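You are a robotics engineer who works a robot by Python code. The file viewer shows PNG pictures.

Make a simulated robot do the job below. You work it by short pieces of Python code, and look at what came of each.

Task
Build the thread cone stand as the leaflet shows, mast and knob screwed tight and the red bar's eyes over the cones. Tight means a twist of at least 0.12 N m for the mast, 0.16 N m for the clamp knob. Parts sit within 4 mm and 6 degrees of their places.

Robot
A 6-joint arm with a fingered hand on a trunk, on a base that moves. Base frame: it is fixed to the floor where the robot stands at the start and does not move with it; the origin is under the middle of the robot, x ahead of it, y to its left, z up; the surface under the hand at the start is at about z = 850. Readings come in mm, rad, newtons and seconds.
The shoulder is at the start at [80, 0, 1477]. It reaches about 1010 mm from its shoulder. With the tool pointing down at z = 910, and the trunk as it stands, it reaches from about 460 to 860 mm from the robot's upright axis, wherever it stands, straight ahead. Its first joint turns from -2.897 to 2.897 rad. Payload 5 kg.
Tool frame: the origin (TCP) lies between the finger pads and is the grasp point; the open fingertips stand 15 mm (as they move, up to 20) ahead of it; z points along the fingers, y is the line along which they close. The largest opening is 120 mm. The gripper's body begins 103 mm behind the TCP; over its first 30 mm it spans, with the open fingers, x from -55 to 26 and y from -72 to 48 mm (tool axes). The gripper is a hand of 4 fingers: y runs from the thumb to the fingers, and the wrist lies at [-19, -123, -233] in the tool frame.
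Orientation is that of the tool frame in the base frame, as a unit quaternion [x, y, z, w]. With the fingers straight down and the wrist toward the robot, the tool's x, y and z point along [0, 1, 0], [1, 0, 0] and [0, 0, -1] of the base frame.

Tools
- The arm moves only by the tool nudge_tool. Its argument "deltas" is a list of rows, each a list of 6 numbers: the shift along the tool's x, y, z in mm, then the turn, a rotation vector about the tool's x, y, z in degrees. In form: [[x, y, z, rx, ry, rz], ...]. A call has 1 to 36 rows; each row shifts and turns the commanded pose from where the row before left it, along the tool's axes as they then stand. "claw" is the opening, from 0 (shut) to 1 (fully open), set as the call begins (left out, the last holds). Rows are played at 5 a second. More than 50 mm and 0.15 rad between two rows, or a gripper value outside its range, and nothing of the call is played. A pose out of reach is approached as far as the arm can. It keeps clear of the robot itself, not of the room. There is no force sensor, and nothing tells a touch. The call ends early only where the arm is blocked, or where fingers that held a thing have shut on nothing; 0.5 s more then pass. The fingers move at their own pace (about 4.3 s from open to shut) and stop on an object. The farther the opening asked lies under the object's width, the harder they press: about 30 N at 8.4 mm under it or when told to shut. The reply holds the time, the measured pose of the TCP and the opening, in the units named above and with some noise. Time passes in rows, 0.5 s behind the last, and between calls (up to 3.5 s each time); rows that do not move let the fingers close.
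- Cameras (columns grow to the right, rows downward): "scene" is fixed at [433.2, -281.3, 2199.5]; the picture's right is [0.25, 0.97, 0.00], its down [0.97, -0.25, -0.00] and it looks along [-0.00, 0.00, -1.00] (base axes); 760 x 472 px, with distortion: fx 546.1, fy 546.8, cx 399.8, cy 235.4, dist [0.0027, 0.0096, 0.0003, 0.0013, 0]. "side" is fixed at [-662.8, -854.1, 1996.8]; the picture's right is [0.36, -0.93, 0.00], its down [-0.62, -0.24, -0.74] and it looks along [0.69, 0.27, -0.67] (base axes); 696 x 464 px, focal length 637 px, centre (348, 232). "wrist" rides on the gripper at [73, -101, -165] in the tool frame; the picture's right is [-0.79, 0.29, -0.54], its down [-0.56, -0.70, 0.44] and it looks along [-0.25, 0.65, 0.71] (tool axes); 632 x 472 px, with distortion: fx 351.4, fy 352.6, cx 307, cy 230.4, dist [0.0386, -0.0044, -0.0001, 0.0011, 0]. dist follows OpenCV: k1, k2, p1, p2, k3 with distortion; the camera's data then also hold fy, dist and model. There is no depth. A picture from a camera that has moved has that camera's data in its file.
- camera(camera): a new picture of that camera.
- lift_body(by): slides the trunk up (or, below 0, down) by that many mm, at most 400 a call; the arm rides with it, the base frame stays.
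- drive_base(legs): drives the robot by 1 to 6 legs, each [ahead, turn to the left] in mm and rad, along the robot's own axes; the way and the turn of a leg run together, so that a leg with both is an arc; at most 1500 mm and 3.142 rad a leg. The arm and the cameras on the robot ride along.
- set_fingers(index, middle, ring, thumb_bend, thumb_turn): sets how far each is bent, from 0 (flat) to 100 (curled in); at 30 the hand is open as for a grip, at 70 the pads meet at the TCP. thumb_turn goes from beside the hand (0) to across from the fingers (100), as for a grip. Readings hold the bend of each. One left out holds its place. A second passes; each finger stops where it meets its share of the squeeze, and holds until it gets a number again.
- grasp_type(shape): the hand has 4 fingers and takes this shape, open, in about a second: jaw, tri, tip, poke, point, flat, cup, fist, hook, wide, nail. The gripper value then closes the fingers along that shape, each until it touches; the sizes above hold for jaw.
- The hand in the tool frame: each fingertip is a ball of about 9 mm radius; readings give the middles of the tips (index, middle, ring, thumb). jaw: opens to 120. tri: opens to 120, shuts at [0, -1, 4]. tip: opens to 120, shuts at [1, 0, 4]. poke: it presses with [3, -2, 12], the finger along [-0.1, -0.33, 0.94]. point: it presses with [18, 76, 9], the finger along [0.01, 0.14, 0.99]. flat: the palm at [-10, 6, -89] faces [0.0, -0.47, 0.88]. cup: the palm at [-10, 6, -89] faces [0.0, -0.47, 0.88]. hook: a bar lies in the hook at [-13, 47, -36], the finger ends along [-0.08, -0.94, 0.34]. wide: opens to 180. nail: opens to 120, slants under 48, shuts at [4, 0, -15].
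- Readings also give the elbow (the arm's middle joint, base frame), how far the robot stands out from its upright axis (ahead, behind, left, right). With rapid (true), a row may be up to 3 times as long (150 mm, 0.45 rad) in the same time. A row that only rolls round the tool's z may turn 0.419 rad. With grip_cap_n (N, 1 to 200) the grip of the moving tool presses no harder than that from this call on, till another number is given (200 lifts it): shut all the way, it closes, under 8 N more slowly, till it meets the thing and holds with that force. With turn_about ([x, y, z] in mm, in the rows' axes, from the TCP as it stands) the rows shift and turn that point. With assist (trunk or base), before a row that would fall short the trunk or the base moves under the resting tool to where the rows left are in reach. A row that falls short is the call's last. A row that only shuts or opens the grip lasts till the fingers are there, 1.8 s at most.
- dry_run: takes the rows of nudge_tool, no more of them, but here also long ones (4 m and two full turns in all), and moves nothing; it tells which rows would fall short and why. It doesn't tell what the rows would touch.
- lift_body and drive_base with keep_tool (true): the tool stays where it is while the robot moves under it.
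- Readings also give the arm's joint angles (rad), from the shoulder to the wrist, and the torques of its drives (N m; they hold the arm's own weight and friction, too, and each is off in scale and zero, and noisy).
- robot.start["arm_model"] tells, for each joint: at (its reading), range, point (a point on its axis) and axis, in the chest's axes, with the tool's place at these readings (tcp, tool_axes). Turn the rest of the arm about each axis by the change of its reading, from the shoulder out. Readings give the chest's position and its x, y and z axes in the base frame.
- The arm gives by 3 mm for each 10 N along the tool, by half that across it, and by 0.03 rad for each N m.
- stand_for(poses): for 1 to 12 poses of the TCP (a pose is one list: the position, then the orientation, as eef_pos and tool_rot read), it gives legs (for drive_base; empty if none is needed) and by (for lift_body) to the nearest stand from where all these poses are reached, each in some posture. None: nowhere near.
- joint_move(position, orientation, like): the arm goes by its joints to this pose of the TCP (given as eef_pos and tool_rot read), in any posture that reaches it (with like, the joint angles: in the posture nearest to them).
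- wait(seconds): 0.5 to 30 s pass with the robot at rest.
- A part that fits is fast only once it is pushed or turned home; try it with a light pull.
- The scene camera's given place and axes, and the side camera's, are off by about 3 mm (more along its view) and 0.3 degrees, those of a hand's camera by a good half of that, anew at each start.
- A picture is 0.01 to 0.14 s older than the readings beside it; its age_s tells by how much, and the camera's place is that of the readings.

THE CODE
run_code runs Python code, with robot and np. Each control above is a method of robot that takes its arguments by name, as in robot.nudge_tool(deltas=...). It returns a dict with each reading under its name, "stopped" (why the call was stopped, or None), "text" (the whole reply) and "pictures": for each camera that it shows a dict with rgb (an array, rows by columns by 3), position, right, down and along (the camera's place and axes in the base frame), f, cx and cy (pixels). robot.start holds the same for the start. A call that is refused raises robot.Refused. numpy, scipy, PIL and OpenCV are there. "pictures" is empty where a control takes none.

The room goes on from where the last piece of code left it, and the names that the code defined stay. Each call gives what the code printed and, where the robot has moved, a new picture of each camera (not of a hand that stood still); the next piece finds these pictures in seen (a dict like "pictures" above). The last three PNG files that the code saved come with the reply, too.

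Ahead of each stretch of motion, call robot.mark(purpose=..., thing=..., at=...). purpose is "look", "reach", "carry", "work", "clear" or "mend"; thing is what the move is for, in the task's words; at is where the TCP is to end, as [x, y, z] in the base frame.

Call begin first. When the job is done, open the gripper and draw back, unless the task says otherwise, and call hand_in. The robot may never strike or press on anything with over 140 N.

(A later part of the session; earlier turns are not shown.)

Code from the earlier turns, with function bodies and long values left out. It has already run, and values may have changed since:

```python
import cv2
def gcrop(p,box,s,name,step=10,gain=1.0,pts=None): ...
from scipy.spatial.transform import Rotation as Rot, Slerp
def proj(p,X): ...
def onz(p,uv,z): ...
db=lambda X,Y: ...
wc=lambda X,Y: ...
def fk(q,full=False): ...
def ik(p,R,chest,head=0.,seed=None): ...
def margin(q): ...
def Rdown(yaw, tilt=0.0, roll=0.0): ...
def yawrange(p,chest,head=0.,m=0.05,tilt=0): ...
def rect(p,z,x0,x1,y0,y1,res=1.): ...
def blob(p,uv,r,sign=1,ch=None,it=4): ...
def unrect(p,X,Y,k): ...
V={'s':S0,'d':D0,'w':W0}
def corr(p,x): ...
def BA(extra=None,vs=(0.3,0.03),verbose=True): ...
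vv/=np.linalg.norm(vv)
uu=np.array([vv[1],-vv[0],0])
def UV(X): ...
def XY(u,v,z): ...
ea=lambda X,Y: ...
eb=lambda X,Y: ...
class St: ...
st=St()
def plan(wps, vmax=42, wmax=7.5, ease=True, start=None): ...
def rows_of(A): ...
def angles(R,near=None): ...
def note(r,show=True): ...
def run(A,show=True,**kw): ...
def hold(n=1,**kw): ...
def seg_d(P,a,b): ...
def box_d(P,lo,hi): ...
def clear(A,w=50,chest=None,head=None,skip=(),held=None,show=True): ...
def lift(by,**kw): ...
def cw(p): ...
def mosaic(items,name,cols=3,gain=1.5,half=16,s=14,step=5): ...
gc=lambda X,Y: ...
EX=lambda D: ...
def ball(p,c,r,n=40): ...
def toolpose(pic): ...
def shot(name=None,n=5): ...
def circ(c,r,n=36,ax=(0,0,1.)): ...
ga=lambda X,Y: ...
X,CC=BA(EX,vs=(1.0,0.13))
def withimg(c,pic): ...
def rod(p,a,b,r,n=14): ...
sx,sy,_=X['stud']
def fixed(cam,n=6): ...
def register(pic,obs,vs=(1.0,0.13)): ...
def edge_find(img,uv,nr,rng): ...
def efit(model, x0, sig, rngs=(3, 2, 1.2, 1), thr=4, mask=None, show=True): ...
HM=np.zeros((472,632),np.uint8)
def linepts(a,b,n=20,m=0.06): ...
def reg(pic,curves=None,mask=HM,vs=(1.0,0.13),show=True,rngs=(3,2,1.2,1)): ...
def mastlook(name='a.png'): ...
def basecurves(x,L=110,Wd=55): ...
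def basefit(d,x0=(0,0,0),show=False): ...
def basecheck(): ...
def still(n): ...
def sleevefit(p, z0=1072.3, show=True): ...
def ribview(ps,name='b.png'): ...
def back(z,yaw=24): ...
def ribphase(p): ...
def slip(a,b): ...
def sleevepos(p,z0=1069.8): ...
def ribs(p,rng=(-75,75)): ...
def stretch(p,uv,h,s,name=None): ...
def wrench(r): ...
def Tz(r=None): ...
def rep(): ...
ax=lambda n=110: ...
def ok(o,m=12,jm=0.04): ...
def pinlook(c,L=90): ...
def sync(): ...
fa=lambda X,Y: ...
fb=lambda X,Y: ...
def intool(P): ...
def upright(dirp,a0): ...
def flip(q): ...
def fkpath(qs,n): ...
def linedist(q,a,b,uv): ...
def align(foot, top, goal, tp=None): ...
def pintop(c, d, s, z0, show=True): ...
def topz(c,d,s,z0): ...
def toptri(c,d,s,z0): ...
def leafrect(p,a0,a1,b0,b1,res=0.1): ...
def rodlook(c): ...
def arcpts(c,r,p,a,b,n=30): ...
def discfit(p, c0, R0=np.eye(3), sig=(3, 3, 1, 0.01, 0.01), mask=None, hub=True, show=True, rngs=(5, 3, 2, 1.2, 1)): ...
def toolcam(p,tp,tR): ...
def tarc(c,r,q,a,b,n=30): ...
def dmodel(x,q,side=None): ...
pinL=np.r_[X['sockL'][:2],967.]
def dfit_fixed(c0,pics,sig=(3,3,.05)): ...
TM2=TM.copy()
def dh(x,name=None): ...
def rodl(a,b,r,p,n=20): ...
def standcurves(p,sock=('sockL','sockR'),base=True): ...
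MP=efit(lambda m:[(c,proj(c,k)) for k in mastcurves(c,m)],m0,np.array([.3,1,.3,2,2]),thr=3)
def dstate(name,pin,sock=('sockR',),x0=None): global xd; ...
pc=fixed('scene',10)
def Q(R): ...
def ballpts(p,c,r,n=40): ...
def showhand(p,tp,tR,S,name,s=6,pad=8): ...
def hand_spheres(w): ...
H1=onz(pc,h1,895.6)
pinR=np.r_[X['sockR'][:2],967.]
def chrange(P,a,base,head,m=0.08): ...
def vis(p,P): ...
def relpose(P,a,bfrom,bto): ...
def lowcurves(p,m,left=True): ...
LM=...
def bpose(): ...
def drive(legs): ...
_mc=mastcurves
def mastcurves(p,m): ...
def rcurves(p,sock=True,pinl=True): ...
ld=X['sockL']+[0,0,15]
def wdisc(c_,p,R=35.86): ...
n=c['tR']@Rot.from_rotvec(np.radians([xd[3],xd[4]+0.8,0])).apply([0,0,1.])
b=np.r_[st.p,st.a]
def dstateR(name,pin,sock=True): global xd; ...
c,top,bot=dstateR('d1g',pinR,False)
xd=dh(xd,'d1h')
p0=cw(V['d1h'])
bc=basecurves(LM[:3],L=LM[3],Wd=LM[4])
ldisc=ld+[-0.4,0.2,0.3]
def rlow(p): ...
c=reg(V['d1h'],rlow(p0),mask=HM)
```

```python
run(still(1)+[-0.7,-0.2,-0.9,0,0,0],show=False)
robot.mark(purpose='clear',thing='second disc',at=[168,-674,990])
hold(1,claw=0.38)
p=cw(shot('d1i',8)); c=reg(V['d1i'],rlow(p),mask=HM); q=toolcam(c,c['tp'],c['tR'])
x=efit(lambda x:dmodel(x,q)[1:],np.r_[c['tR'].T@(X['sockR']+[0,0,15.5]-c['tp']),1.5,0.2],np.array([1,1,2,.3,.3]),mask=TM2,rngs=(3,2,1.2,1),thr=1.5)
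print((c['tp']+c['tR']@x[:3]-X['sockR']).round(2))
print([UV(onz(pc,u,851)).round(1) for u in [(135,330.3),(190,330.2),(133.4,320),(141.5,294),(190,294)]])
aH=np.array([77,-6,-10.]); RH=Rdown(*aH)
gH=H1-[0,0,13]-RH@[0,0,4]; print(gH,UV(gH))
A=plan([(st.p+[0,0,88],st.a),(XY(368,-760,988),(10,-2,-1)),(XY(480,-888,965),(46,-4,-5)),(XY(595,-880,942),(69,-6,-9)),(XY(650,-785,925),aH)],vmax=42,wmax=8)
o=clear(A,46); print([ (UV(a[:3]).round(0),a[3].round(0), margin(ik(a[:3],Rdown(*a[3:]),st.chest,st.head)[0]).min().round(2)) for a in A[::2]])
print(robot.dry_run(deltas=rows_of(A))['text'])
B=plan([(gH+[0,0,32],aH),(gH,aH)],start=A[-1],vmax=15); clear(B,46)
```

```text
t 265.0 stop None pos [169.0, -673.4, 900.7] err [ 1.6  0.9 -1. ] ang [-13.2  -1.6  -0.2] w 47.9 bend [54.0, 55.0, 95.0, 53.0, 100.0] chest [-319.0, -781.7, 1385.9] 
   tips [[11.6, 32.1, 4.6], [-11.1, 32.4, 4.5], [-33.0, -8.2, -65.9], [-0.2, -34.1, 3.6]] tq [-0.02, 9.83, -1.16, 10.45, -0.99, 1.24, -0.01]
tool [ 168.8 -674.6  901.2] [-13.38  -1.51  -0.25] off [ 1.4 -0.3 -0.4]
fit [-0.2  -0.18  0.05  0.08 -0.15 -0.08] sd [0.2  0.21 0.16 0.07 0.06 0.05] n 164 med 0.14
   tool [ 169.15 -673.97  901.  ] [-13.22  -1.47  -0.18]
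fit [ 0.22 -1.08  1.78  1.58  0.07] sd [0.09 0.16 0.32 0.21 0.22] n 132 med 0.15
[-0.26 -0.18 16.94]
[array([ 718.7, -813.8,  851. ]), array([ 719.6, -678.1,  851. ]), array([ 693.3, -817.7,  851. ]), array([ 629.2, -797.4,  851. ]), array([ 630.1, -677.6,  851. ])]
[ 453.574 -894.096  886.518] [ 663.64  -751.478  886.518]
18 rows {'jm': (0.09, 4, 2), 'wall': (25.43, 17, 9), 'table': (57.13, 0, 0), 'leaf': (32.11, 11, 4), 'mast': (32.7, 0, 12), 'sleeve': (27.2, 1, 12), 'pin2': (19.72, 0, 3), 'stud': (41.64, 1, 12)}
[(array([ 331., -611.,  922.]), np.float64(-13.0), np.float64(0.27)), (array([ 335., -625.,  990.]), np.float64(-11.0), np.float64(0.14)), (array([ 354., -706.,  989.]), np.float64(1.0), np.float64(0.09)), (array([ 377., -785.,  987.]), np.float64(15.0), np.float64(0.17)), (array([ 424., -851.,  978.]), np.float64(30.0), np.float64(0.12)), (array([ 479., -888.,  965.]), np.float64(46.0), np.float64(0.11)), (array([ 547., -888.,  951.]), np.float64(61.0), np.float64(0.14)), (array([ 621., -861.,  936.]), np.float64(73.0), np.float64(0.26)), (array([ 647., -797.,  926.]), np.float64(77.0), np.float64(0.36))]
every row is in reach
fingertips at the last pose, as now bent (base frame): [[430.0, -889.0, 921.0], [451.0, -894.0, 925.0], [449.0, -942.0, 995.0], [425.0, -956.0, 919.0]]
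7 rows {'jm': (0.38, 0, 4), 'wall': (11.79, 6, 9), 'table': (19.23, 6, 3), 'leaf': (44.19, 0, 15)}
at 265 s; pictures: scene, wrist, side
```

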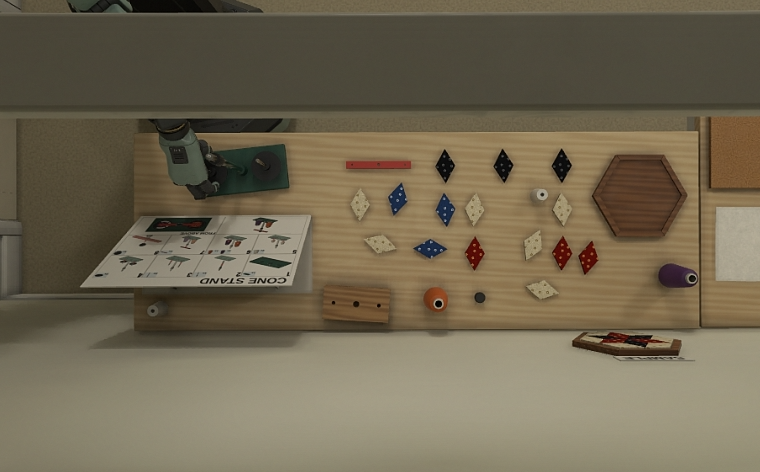

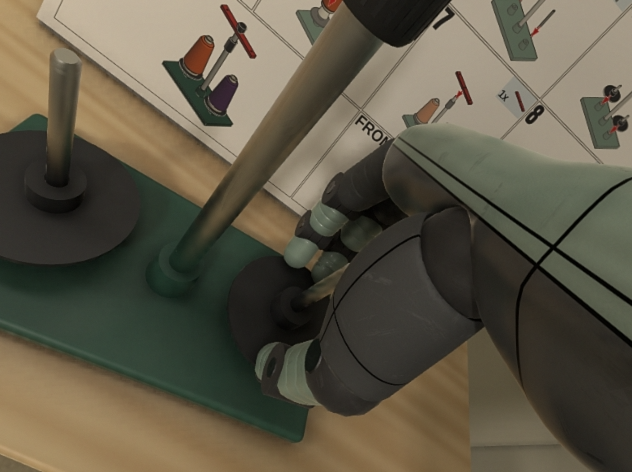

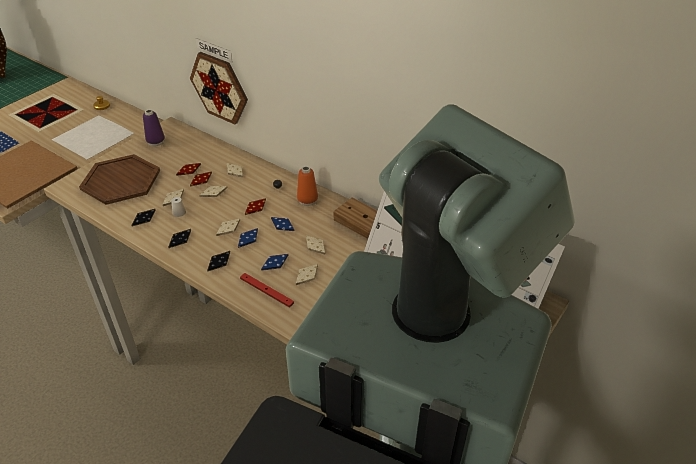

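```python
robot.mark(purpose='reach',thing='first cone holder',at=gH.round(0).tolist())
run(A)
p=cw(shot('h1a',8))
def hcurves(c_,p,m=(13,17,44.6,4.3),n=(0,0,-1.)):
    # c_: top centre, n: direction from top to bottom
    n=np.array(n,float); w=p['position']-c_; w=w-n*(w@n); D=np.linalg.norm(w); w/=D; s=np.cross(n,w)
    def arc(h,r,a,b,k): t=np.radians(np.linspace(a,b,k))[:,None]; return c_+h*n+r*(np.cos(t)*w+np.sin(t)*s)
    hc=-(p['position']-c_)@n; rc=m[0]-(m[1]-m[0])/m[2]*hc; ta=np.degrees(np.arccos(np.clip(rc/D,-1,1)))
    return [arc(0,m[3],0,345,24),arc(0,m[0],0,352,45),arc(m[2],m[1],-80,80,24)]+[linepts(arc(0,m[0],sg*ta,sg*ta,1)[0],arc(m[2],m[1],sg*ta,sg*ta,1)[0],14) for sg in (1,-1)]
gcrop(p,(200,180,380,360),5,'/tmp/w.png',step=20,gain=1.6,pts=np.vstack([proj(p,k) for k in hcurves(H1,p)]))
gcrop(p,(0,0,632,472),2,'/tmp/w1.png',step=100,gain=1.6,pts=np.vstack([proj(p,linepts(XY(u_,-815,851),XY(u_,-400,851),30,0)) for u_ in (719,630)]))
for nm in ('d1f','d1g','d1h','d1i'):
    p0=cw(V[nm]); cc=reg(V[nm],mastcurves(p0,MP)[:(8 if nm<'d1h' else 2)]+[bc['far'][16:26],bc['right'][12:],bc['left'][:5],arcpts(np.array([sx,sy,LM[7]]),LM[6],p0,-80,80),circ(pinL+[-.27,.98,.2],3,20)],mask=HM,show=False)
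    y=efit(lambda y:[(cc,proj(cc,k)) for k in wdisc(ld+y[:3],cc,35.86+y[3])],np.zeros(4),np.array([2,2,3,.01]),thr=2)
```

```text
t 269.3 stop None pos [431.5, -922.3, 925.5] err [-0.5  0.8  0.5] ang [ 76.7  -5.9 -10.1] w 46.7 bend [54.0, 55.0, 95.0, 54.0, 100.0] chest [-319.0, -781.6, 1385.9] 
   tips [[11.6, 32.1, 4.6], [-11.1, 32.4, 4.5], [-33.0, -8.2, -65.9], [-0.1, -33.0, 2.2]] tq [-0.32, 28.47, -0.98, 10.36, 1.06, 0.12, -0.14]
tool [ 432.4 -923.4  926.7] [ 76.65  -5.9  -10.02] off [ 0.5 -0.3  1.7]
fit [-0.31  0.28  0.06 -0.  ] sd [0.14 0.05 0.31 0.01] n 99 med 0.19
fit [-0.28  0.24  0.19 -0.  ] sd [0.13 0.05 0.29 0.01] n 99 med 0.19
fit [ 0.52  0.42 -0.77 -0.  ] sd [0.11 0.05 0.18 0.01] n 90 med 0.28
fit [ 0.82  0.44 -1.09 -0.  ] sd [0.12 0.05 0.19 0.01] n 89 med 0.29
at 269 s; pictures: scene, wrist, side, w.png, w1.png
```

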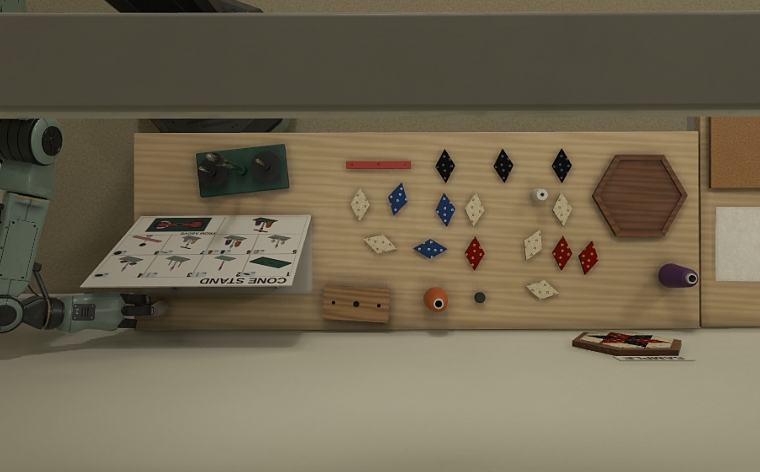

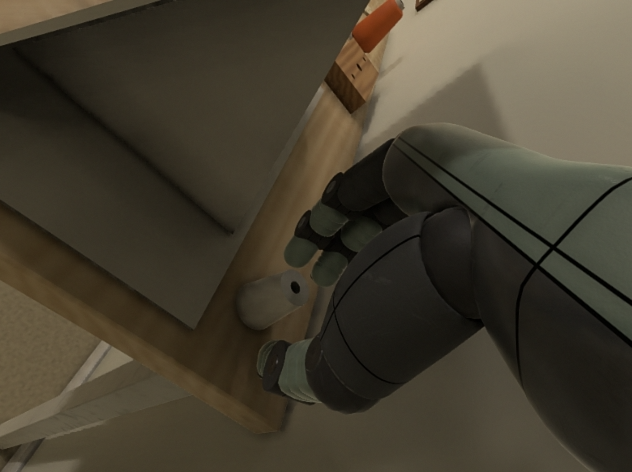

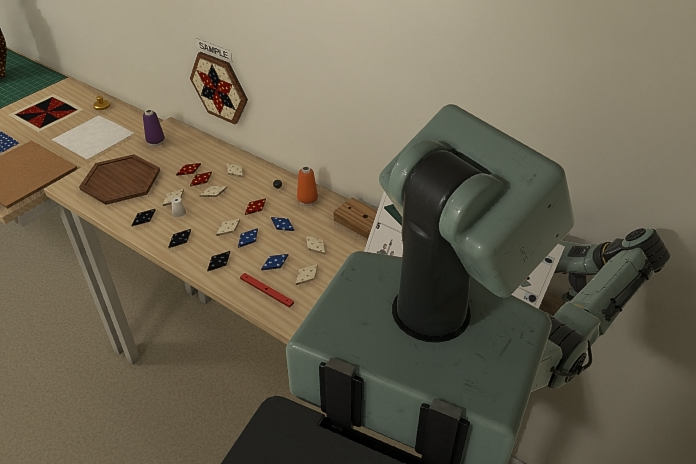

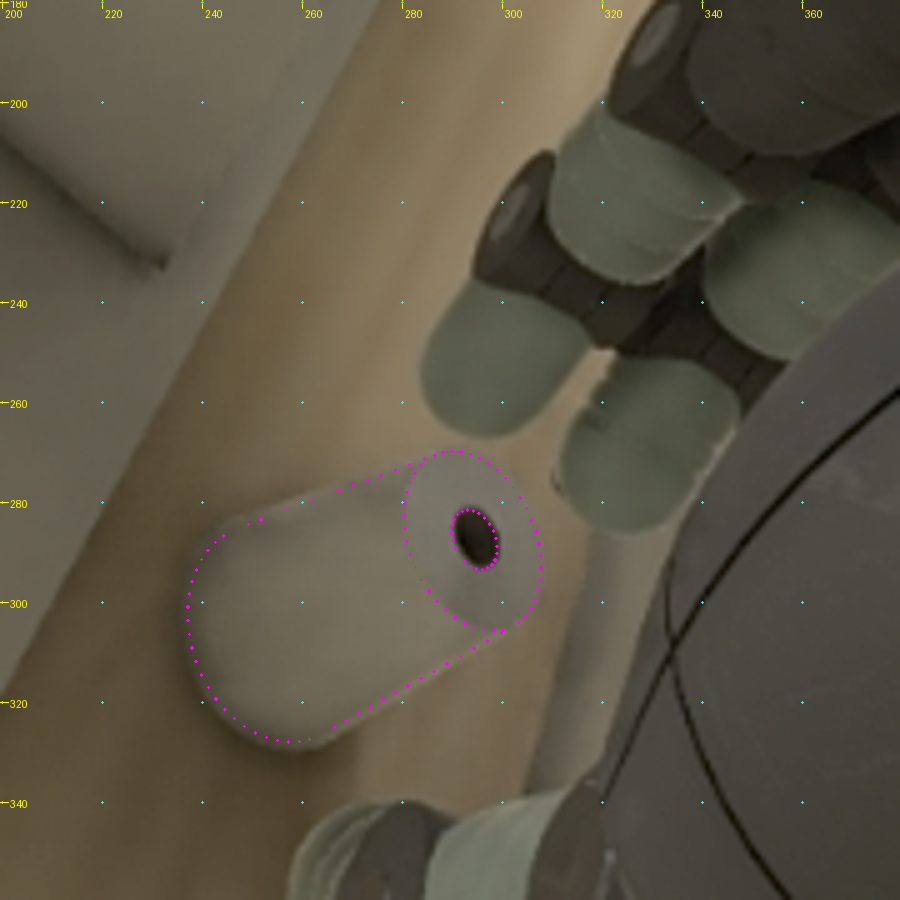

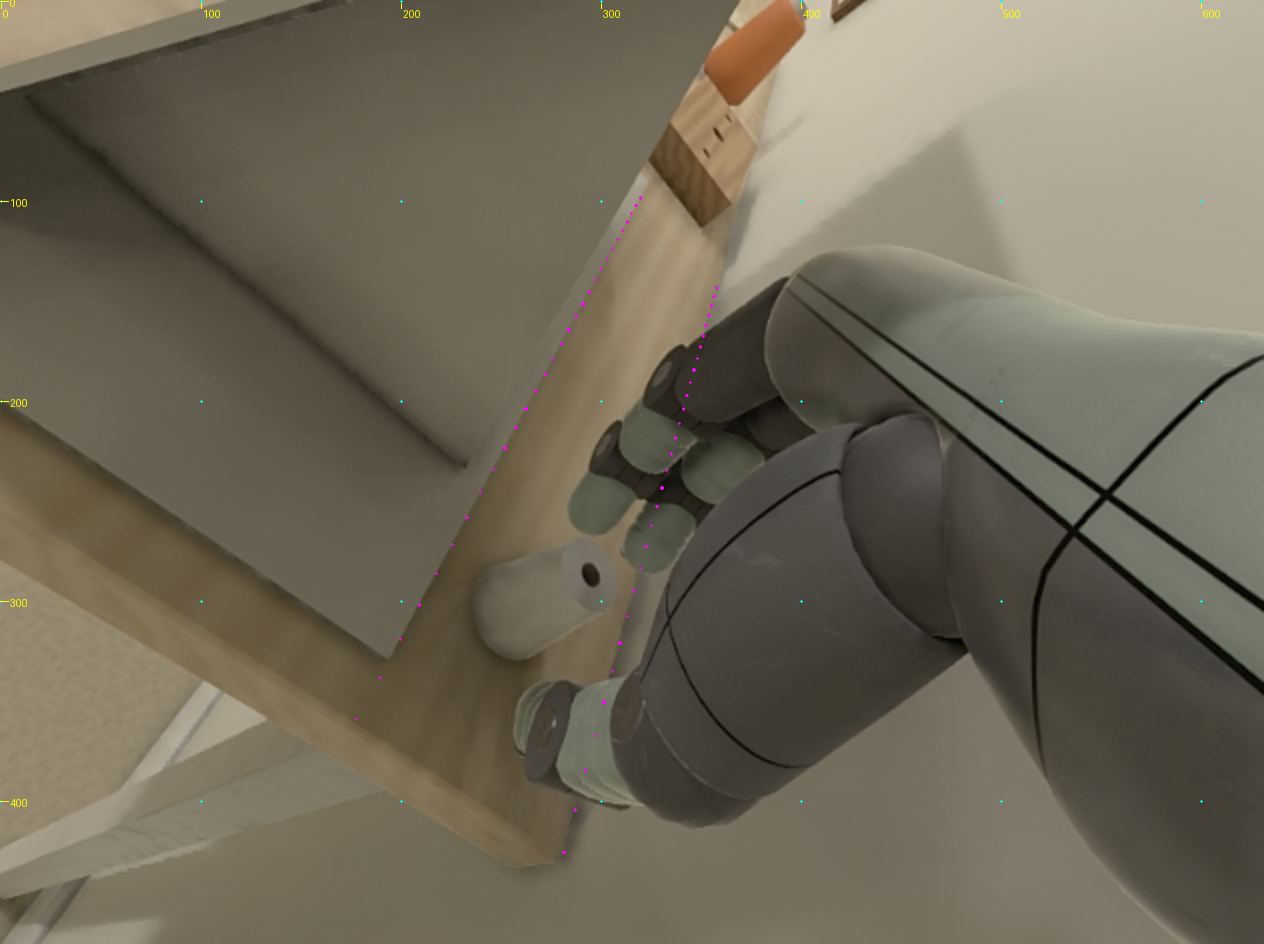

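```python
y=efit(lambda y:[(p,proj(p,k)) for k in hcurves(H1+y[:3],p,y[3:])],np.array([0,0,0,13,17.7,44.8,4.35]),np.array([2,2,.7,.5,1,.5,.2]),thr=1.5,rngs=(2,1.5,1.2,1))
HMOD=y[3:].copy(); H1w=H1+y[:3]; print(H1w,UV(H1w))
gcrop(p,(220,250,330,350),8,'/tmp/w.png',step=20,gain=1.8,pts=np.vstack([proj(p,k) for k in hcurves(H1w,p,HMOD)]))
pc=fixed('scene',10)
for hh in (H1,X['hold2']):
    efit(lambda y:[(pc,proj(pc,k)) for k in hcurves(hh+y[:3],pc,y[3:])[1:]],np.r_[0,0,0,HMOD],np.array([2,2,.01,.5,1,.01,.01]),thr=2,rngs=(1.2,1))
showhand(pc,st.tp,st.tR,hand_spheres(46),'/tmp/c.png',6)
```

```text
fit [ 0.28  0.42  0.16 13.33 18.6  44.76  4.39] sd [0.52 0.44 0.62 0.08 0.11 0.24 0.07] n 119 med 0.13
[ 454.624 -893.432  895.762] [ 664.489 -750.571  895.762]
fit [-0.61 -0.23  0.   13.54 18.08 44.76  4.39] sd [0.16 0.24 0.01 0.18 0.21 0.01 0.01] n 95 med 0.16
fit [ 0.16 -0.38  0.   13.3  18.74 44.76  4.39] sd [0.15 0.18 0.01 0.14 0.22 0.01 0.01] n 96 med 0.14
at 269 s; pictures: w.png, c.png
```

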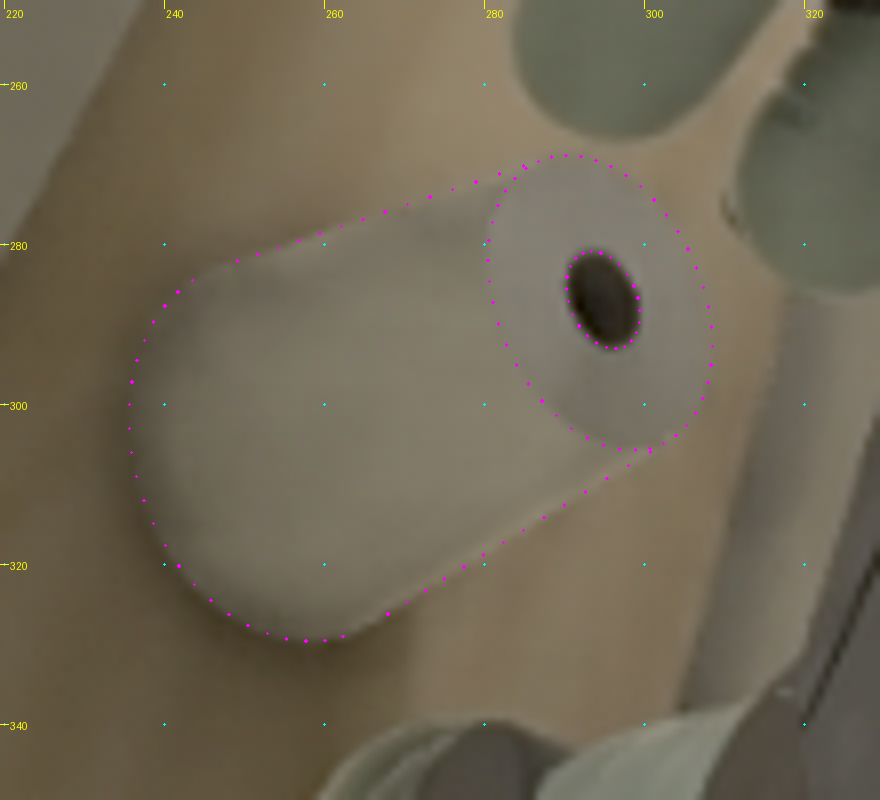

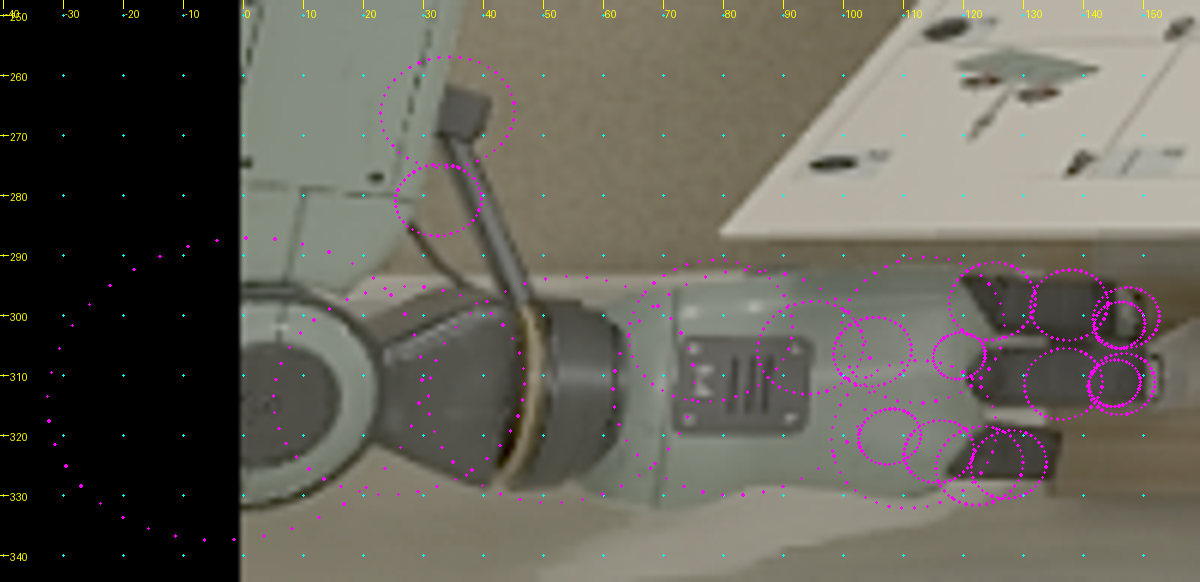

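```python
off=(st.tp+np.array(st.last['eef_pos']))/2-st.p
gH=H1w-[0,0,19]-RH@[0,1.0,4]-(st.tp-st.p)
B=plan([(gH+[0,0,33]-1*uu,aH),(gH,aH)],vmax=14); o=clear(B,47); print([UV(b[:3]).round(0) for b in B]); assert ok(o,8)
run(B)
p=cw(shot('h1b',8)); q=toolcam(p,st.tp,st.tR)
def hmodel(x,q):
    n=Rot.from_rotvec(np.radians([x[3],x[4],0])).apply([0,0,1.]); return [(q,proj(q,k)) for k in hcurves(x[:3],q,HMOD,n)]
def tilts(n): 
    a=np.cross([0,0,1.],n); s=np.linalg.norm(a); return np.degrees(a[:2]/max(s,1e-9)*np.arcsin(s))
xh=np.r_[intool(H1w),tilts(st.tR.T@[0,0,-1.])]; print(xh)
gcrop(p,(220,230,360,390),6,'/tmp/w.png',step=20,gain=2.0,pts=np.vstack([m[1] for m in hmodel(xh,q)]))
```

```text
7 rows {'jm': (0.39, 0, 4), 'wall': (12.13, 6, 9), 'table': (11.57, 6, 3), 'leaf': (44.08, 0, 15)}
[array([ 652., -779.,  925.]), array([ 657., -767.,  922.]), array([ 661., -755.,  917.]), array([ 663., -752.,  905.]), array([ 663., -752.,  892.]), array([ 663., -752.,  883.]), array([ 663., -752.,  879.])]
t 271.2 stop None pos [453.7, -893.9, 878.2] err [ 0.5  0.4 -0.7] ang [ 76.5  -5.8 -10. ] w 46.7 bend [54.0, 55.0, 95.0, 54.0, 100.0] chest [-318.9, -781.8, 1385.9] 
   tips [[11.6, 32.1, 4.6], [-11.1, 32.4, 4.5], [-33.0, -8.2, -65.9], [-0.1, -33.0, 2.2]] tq [-0.81, 28.49, -0.58, 10.03, 0.9, -0.1, 0.0]
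tool [ 453.7 -896.   879.1] [ 76.66  -6.02 -10.15] off [ 0.5 -1.6  0.2]
[ -3.18    4.437 -15.936   6.051  10.115]
at 271 s; pictures: scene, wrist, side, w.png
```

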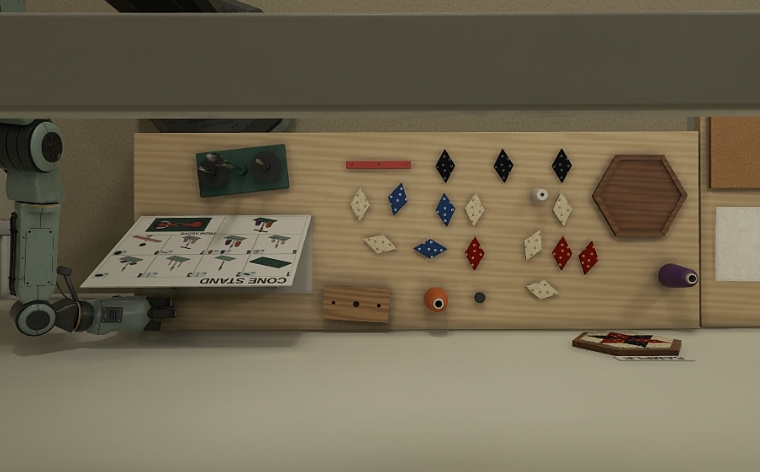

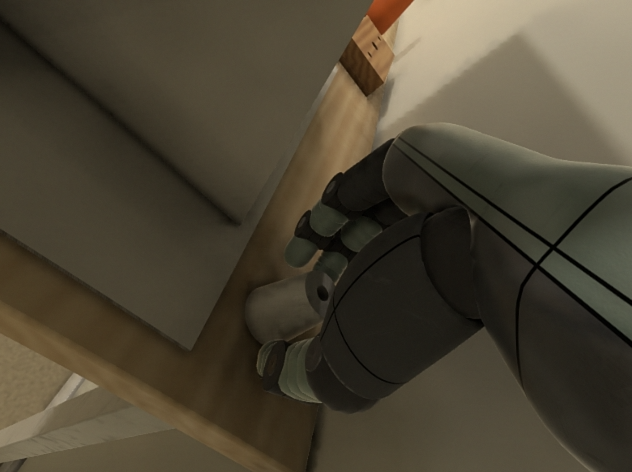

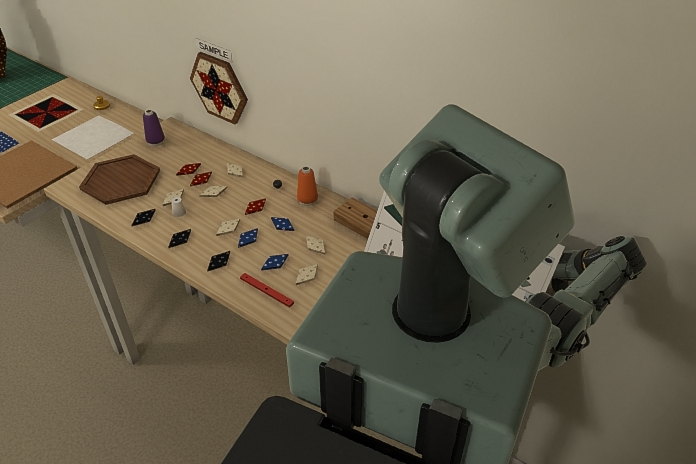

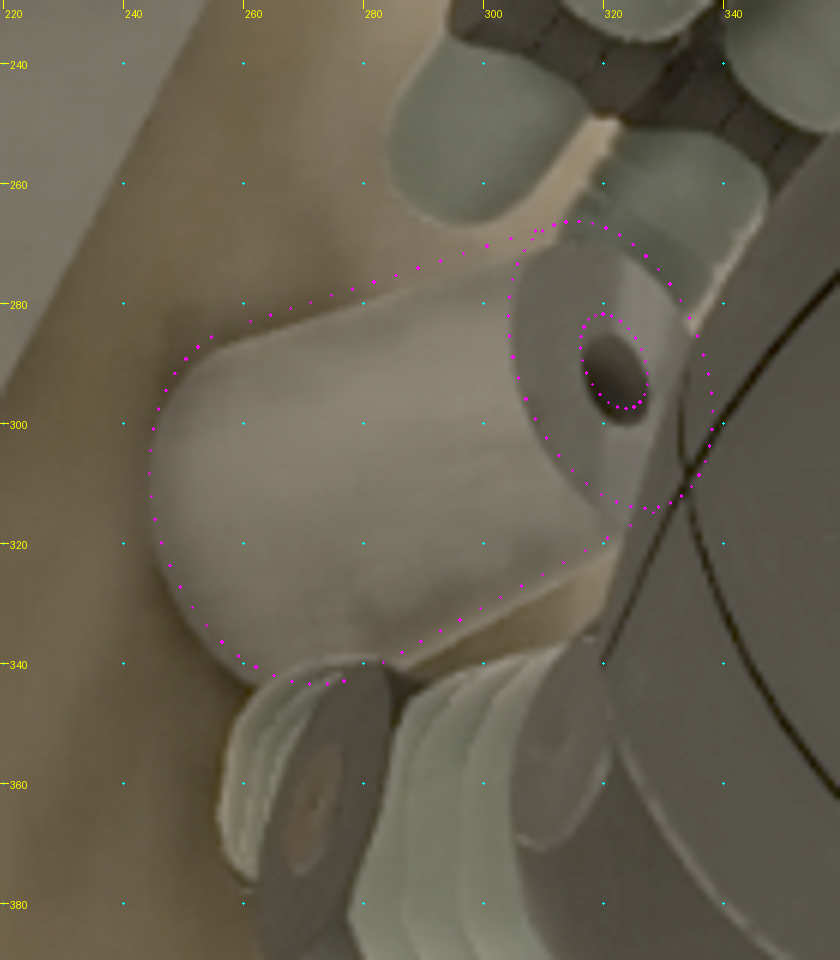

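```python
def polymask(*polys):
    M=np.zeros((472,632),np.uint8)
    for P in polys: cv2.fillPoly(M,[np.array(P,np.int32)],255)
    return M
M1=polymask([(254,380),(256,345),(270,337),(295,339),(318,333),(330,285),(350,250),(632,200),(632,472),(259,472)])
xh=efit(lambda x:hmodel(x,q),xh+[-0.7,-1,0,0,0],np.array([2,2,1,.15,.15]),mask=M1,rngs=(3,2,1.2,1),thr=1.5)
nh=Rot.from_rotvec(np.radians([xh[3],xh[4],0])).apply([0,0,1.]); ctr=xh[:3]+nh*(4-xh[2])/nh[2]; print(ctr)
assert abs(ctr[0])<1.5 and abs(ctr[1]-1)<2
hold(1,claw=0,grip_cap_n=8)
p=cw(shot('h1c',8)); q=toolcam(p,st.tp,st.tR)
gcrop(p,(220,230,360,390),6,'/tmp/w.png',step=20,gain=2.0,pts=np.vstack([m[1] for m in hmodel(xh,q)]))
```

```text
fit [ -3.87   2.69 -16.16   6.09  10.09] sd [0.12 0.19 0.28 0.12 0.11] n 84 med 0.11
[-0.268  0.516  4.   ]
t 273.1 stop None pos [453.7, -893.9, 878.2] err [ 0.5  0.4 -0.7] ang [ 76.7  -5.9 -10.1] w 21.0 bend [64.0, 64.0, 99.0, 61.0, 100.0] chest [-319.0, -781.7, 1385.9] 
   tips [[12.0, 17.6, 5.4], [-11.1, 18.3, 5.3], [-33.3, -7.8, -72.6], [-0.1, -24.9, 4.1]] tq [-0.96, 28.12, -1.48, 9.72, 0.85, -0.03, -0.01]
tool [ 453.6 -896.   879.1] [ 76.67  -5.99 -10.18] off [ 0.5 -1.6  0.2]
at 273 s; pictures: scene, wrist, side, w.png
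```

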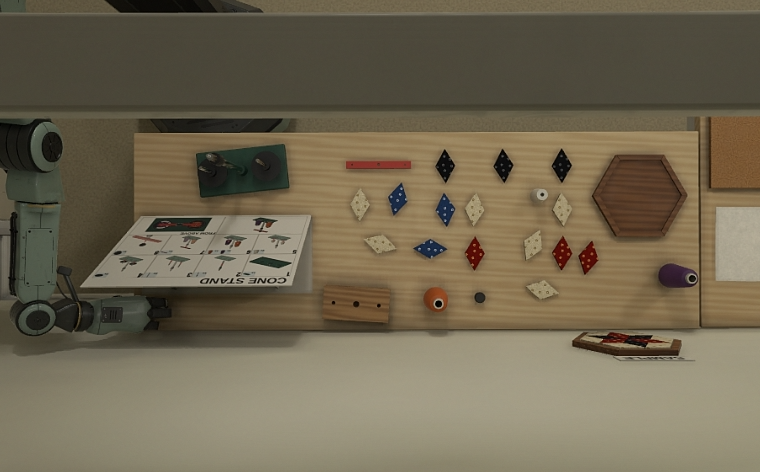

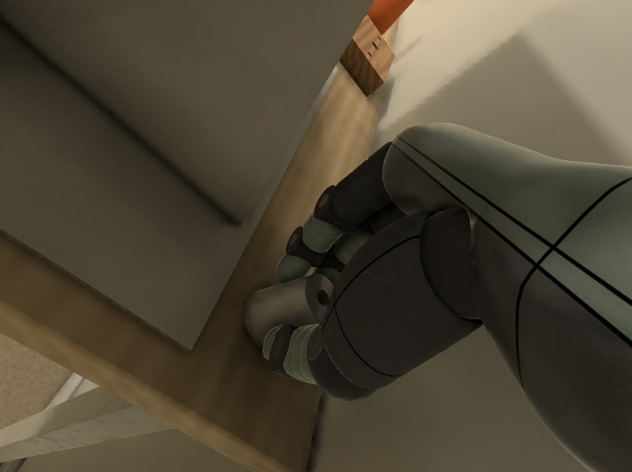

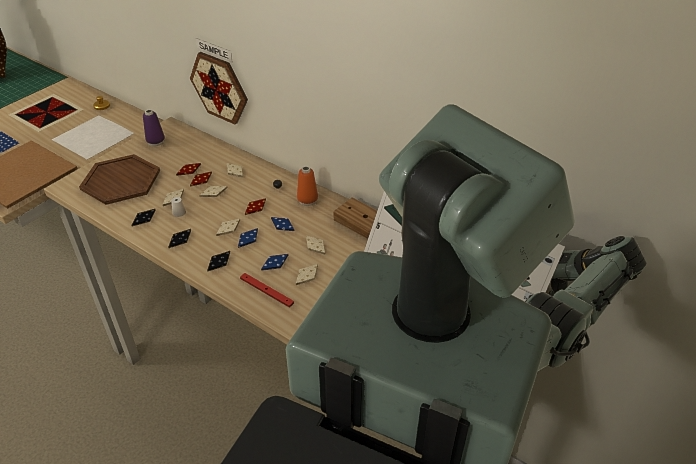

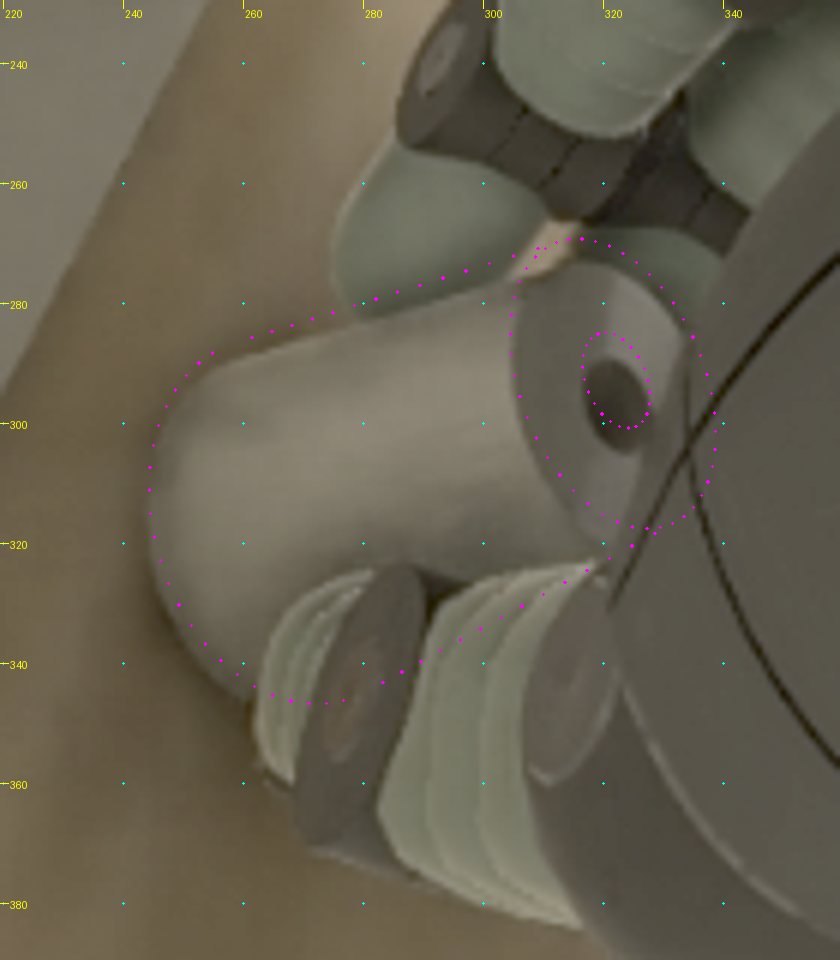

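```python
M2=polymask([(259,365),(259,340),(268,325),(285,320),(295,323),(318,320),(330,285),(350,250),(632,200),(632,472),(259,472)])
def hh(x,name,sig=(2,2,1,3,3)):
    p=cw(V[name] if name in V else shot(name,8)); tp,tR=toolpose(V[name]); q=toolcam(p,tp,tR)
    x=efit(lambda x:hmodel(x,q),x,np.array(sig,float),mask=M2,rngs=(3,2,1.2,1),thr=1.5)
    gcrop(p,(220,230,360,390),6,'/tmp/w.png',step=20,gain=2.0,pts=np.vstack([m[1] for m in hmodel(x,q)])); return x
xh=hh(xh+[-1,-1.8,0,-1,1],'h1c')
robot.mark(purpose='carry',thing='first cone holder',at=[168.5,-673.4,927])
run(plan([(st.p+[0,0,8]-1*uu,st.a),(st.p+[0,0,18]-7*uu-8*vv,st.a)],vmax=9))
x1=hh(xh,'h1d')
```

```text
fit [ -4.53   0.06 -16.72   5.27  10.18] sd [0.18 0.3  0.44 0.21 0.18] n 71 med 0.12
t 274.4 stop None pos [444.8, -899.9, 896.4] err [ 0.4  0.4 -0.5] ang [ 76.7  -5.9 -10.2] w 21.2 bend [64.0, 64.0, 100.0, 60.0, 100.0] chest [-319.0, -781.7, 1385.9] 
   tips [[12.0, 17.6, 5.4], [-11.1, 18.3, 5.3], [-33.0, -4.7, -78.6], [0.0, -25.3, 2.9]] tq [0.07, 28.75, -0.77, 10.02, 1.07, 0.0, -0.18]
tool [ 444.6 -902.   897. ] [ 76.67  -6.01 -10.15] off [ 0.2 -1.7  0.1]
fit [ -4.15  -0.13 -16.98   5.53   9.67] sd [0.18 0.3  0.43 0.21 0.18] n 72 med 0.09
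at 274 s; pictures: scene, wrist, side, w.png
```

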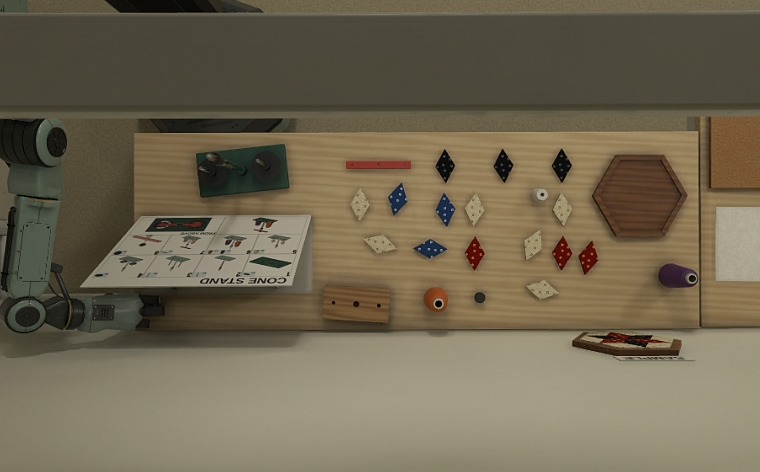

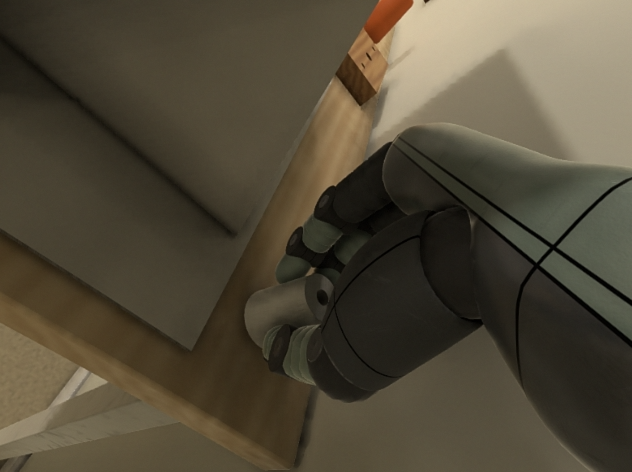

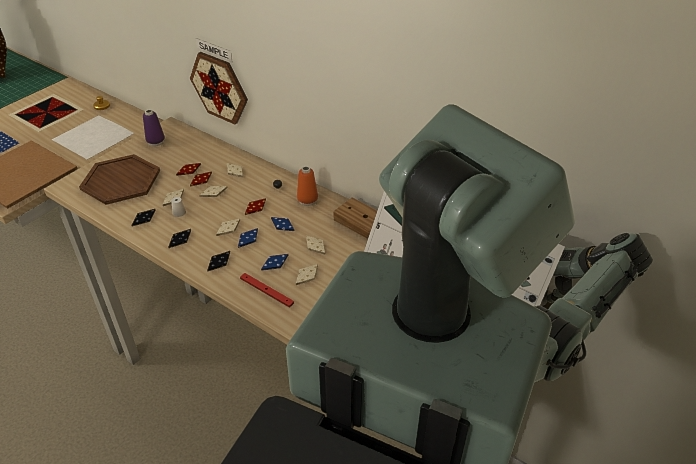

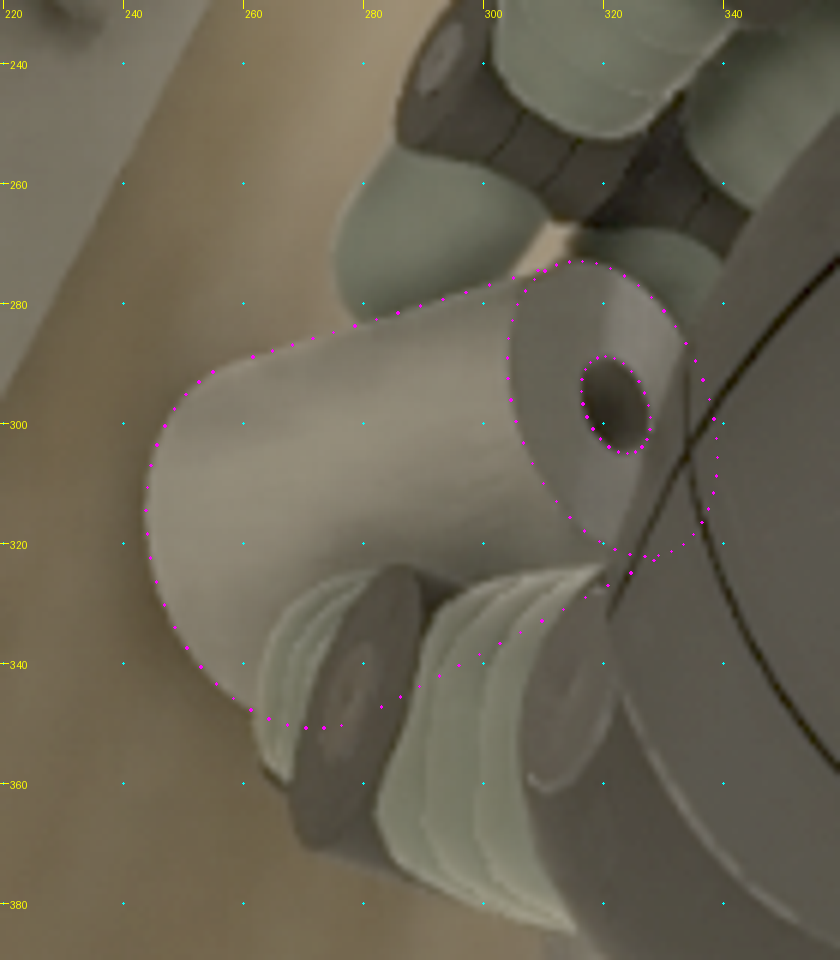

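```python
xh=(xh+x1)/2
def haxis(x,h=None):
    n=Rot.from_rotvec(np.radians([x[3],x[4],0])).apply([0,0,1.]); return x[:3],n,x[:3]+n*(HMOD[2] if h is None else h)
t_,n_,b_=haxis(xh)
for yw in (-35,-25,-15,-5,5,15):
    a=upright(n_,(yw,-5.5,-10)); R=Rdown(*a); G=[np.r_[np.r_[pinR[:2],z]-R@b_,a] for z in np.linspace(973,897,8)]
    print(a.round(1),end=' '); clear(G,36,skip=('pin2',))
aP=upright(n_,(-16,-5.5,-10)); RP=Rdown(*aP); goal=pinR+[0,0,6]-RP@b_
heldH=np.array([np.r_[t_+n_*h,r] for h,r in ((10,15),(28,18))])
A=plan([(XY(640,-800,920),(76,-6,-10)),(XY(590,-878,942),(68,-6,-10)),(XY(480,-886,968),(46,-6,-10)),(XY(375,-765,997),(10,-5.5,-10)),(goal-50*vv+4*uu+[0,0,1],aP+[5,0,0])],vmax=40,wmax=7.5)
o=clear(A,22,held=heldH); print(robot.dry_run(deltas=rows_of(A))['text'])
```

```text
[-35.   -5.4 -10. ] 8 rows {'jm': (-0.06, 0, 4), 'table': (58.03, 7, 3), 'mast': (3.76, 4, 15), 'sleeve': (-1.74, 6, 15), 'stud': (7.76, 2, 15)}
[-25.   -5.4 -10. ] 8 rows {'jm': (0.02, 0, 4), 'table': (58.03, 7, 3), 'mast': (10.14, 4, 15), 'sleeve': (4.64, 6, 15), 'stud': (14.14, 2, 15)}
[-15.   -5.4 -10. ] 8 rows {'jm': (0.1, 0, 4), 'table': (58.03, 7, 3), 'mast': (13.42, 7, 12), 'sleeve': (7.92, 5, 12), 'stud': (17.42, 0, 12)}
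[ -5.   -5.4 -10. ] 8 rows {'jm': (0.16, 0, 2), 'table': (58.03, 7, 3), 'mast': (10.15, 7, 12), 'sleeve': (4.65, 5, 12), 'stud': (14.15, 0, 12)}
[  5.   -5.4 -10. ] 8 rows {'jm': (0.12, 0, 2), 'table': (58.03, 7, 3), 'mast': (7.76, 7, 12), 'sleeve': (2.26, 5, 12), 'stud': (11.76, 0, 12)}
[ 15.   -5.4 -10. ] 8 rows {'jm': (0.1, 0, 2), 'table': (58.03, 7, 3), 'mast': (6.48, 2, 12), 'sleeve': (0.98, 4, 12), 'stud': (10.48, 0, 12)}
16 rows {'jm': (0.05, 12, 2), 'wall': (24.57, 0, 9), 'table': (26.83, 0, 24), 'leaf': (35.89, 4, 7), 'mast': (61.98, 15, 12), 'sleeve': (62.54, 15, 12), 'pin2': (34.99, 15, 24), 'stud': (65.13, 15, 12)}
every row is in reach
fingertips at the last pose, as now bent (base frame): [[182.0, -714.0, 995.0], [178.0, -735.0, 999.0], [147.0, -736.0, 1082.0], [139.0, -716.0, 995.0]]
at 274 s; pictures: scene, wrist, side
```

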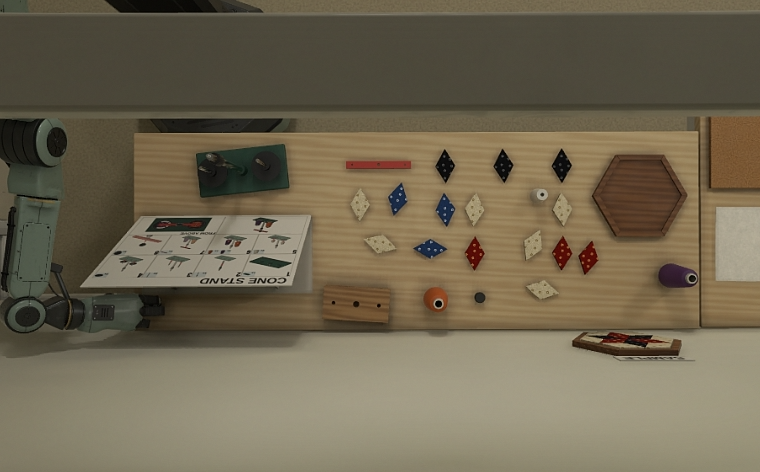

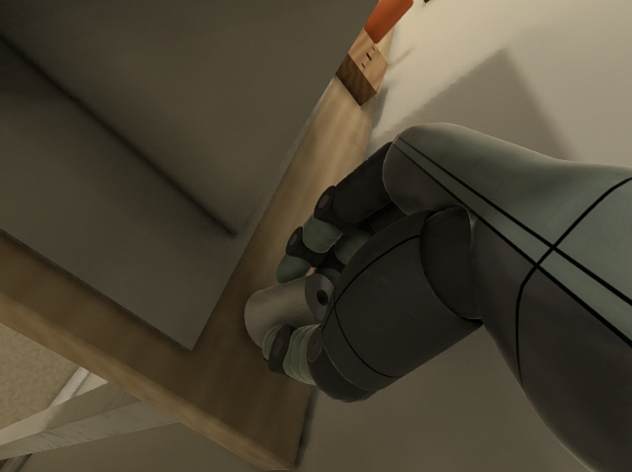

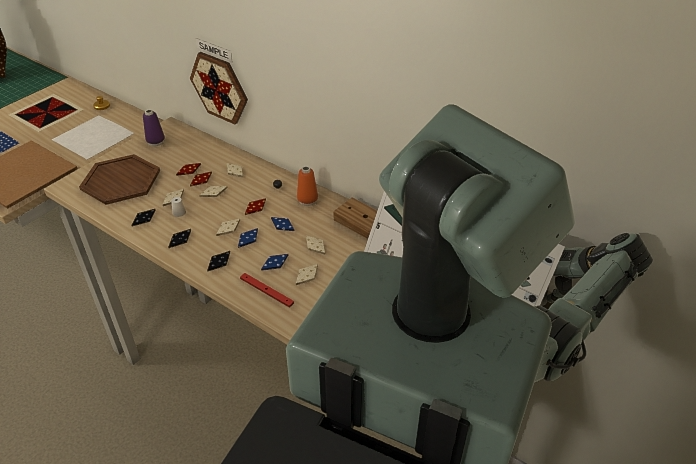

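```python
run(A)
x1=hh(xh,'h1e'); p0=cw(V['h1e'])
cv=mastcurves(p0,MP)+[bc['far'][:12],bc['right']]
c=reg(V['h1e'],cv,mask=HM)
pr=efit(lambda y:[(c,proj(c,k)) for k in [circ(pinR+[y[0],y[1],.2],3,20)]+rodl(X['sockR']+[y[0]*.4,y[1]*.4,22],pinR+[y[0],y[1],-1],4,c)],np.zeros(2),np.array([2,2.]))
y=efit(lambda y:[(c,proj(c,k)) for k in wdisc(X['sockR']+[0,0,15]+y[:3],c,35.86)],np.zeros(3),np.array([2,2,3.]),thr=2,mask=HM)
gcrop(c,(0,0,400,472),2.2,'/tmp/w1.png',step=50,gain=1.8,pts=np.vstack([proj(c,k) for k in cv+wdisc(X['sockR']+[0,0,15]+y,c)+[circ(pinR+np.r_[pr,.2],3,20)]]))
```

```text
t 278.4 stop None pos [164.3, -720.2, 998.8] err [ 2.6  1.7 -2.7] ang [-10.9  -5.9 -10. ] w 20.4 bend [64.0, 64.0, 100.0, 60.0, 100.0] chest [-319.0, -781.9, 1385.9] 
   tips [[12.0, 17.6, 5.4], [-11.8, 17.9, 4.9], [-33.0, -4.7, -78.6], [0.8, -24.4, 2.7]] tq [-0.36, 10.84, -0.67, 8.68, -0.95, 1.31, -0.13]
tool [ 164.4 -719.6 1000.8] [-11.01  -5.79 -10.11] off [ 2.7  2.3 -0.7]
fit [ -3.99   0.09 -16.76   5.52   8.44] sd [0.18 0.3  0.45 0.21 0.18] n 72 med 0.08
fit [ 0.03  0.27  0.7  -0.08 -0.12 -0.01] sd [0.16 0.13 0.15 0.05 0.05 0.07] n 144 med 0.14
   tool [ 164.38 -719.86  999.94] [-11.02  -5.66 -10.06]
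fit [ 0.54 -0.12] sd [0.09 0.08] n 54 med 0.21
fit [ 0.05 -0.26  2.03] sd [0.09 0.08 0.25] n 125 med 0.15
at 278 s; pictures: scene, wrist, side, w.png, w1.png
```

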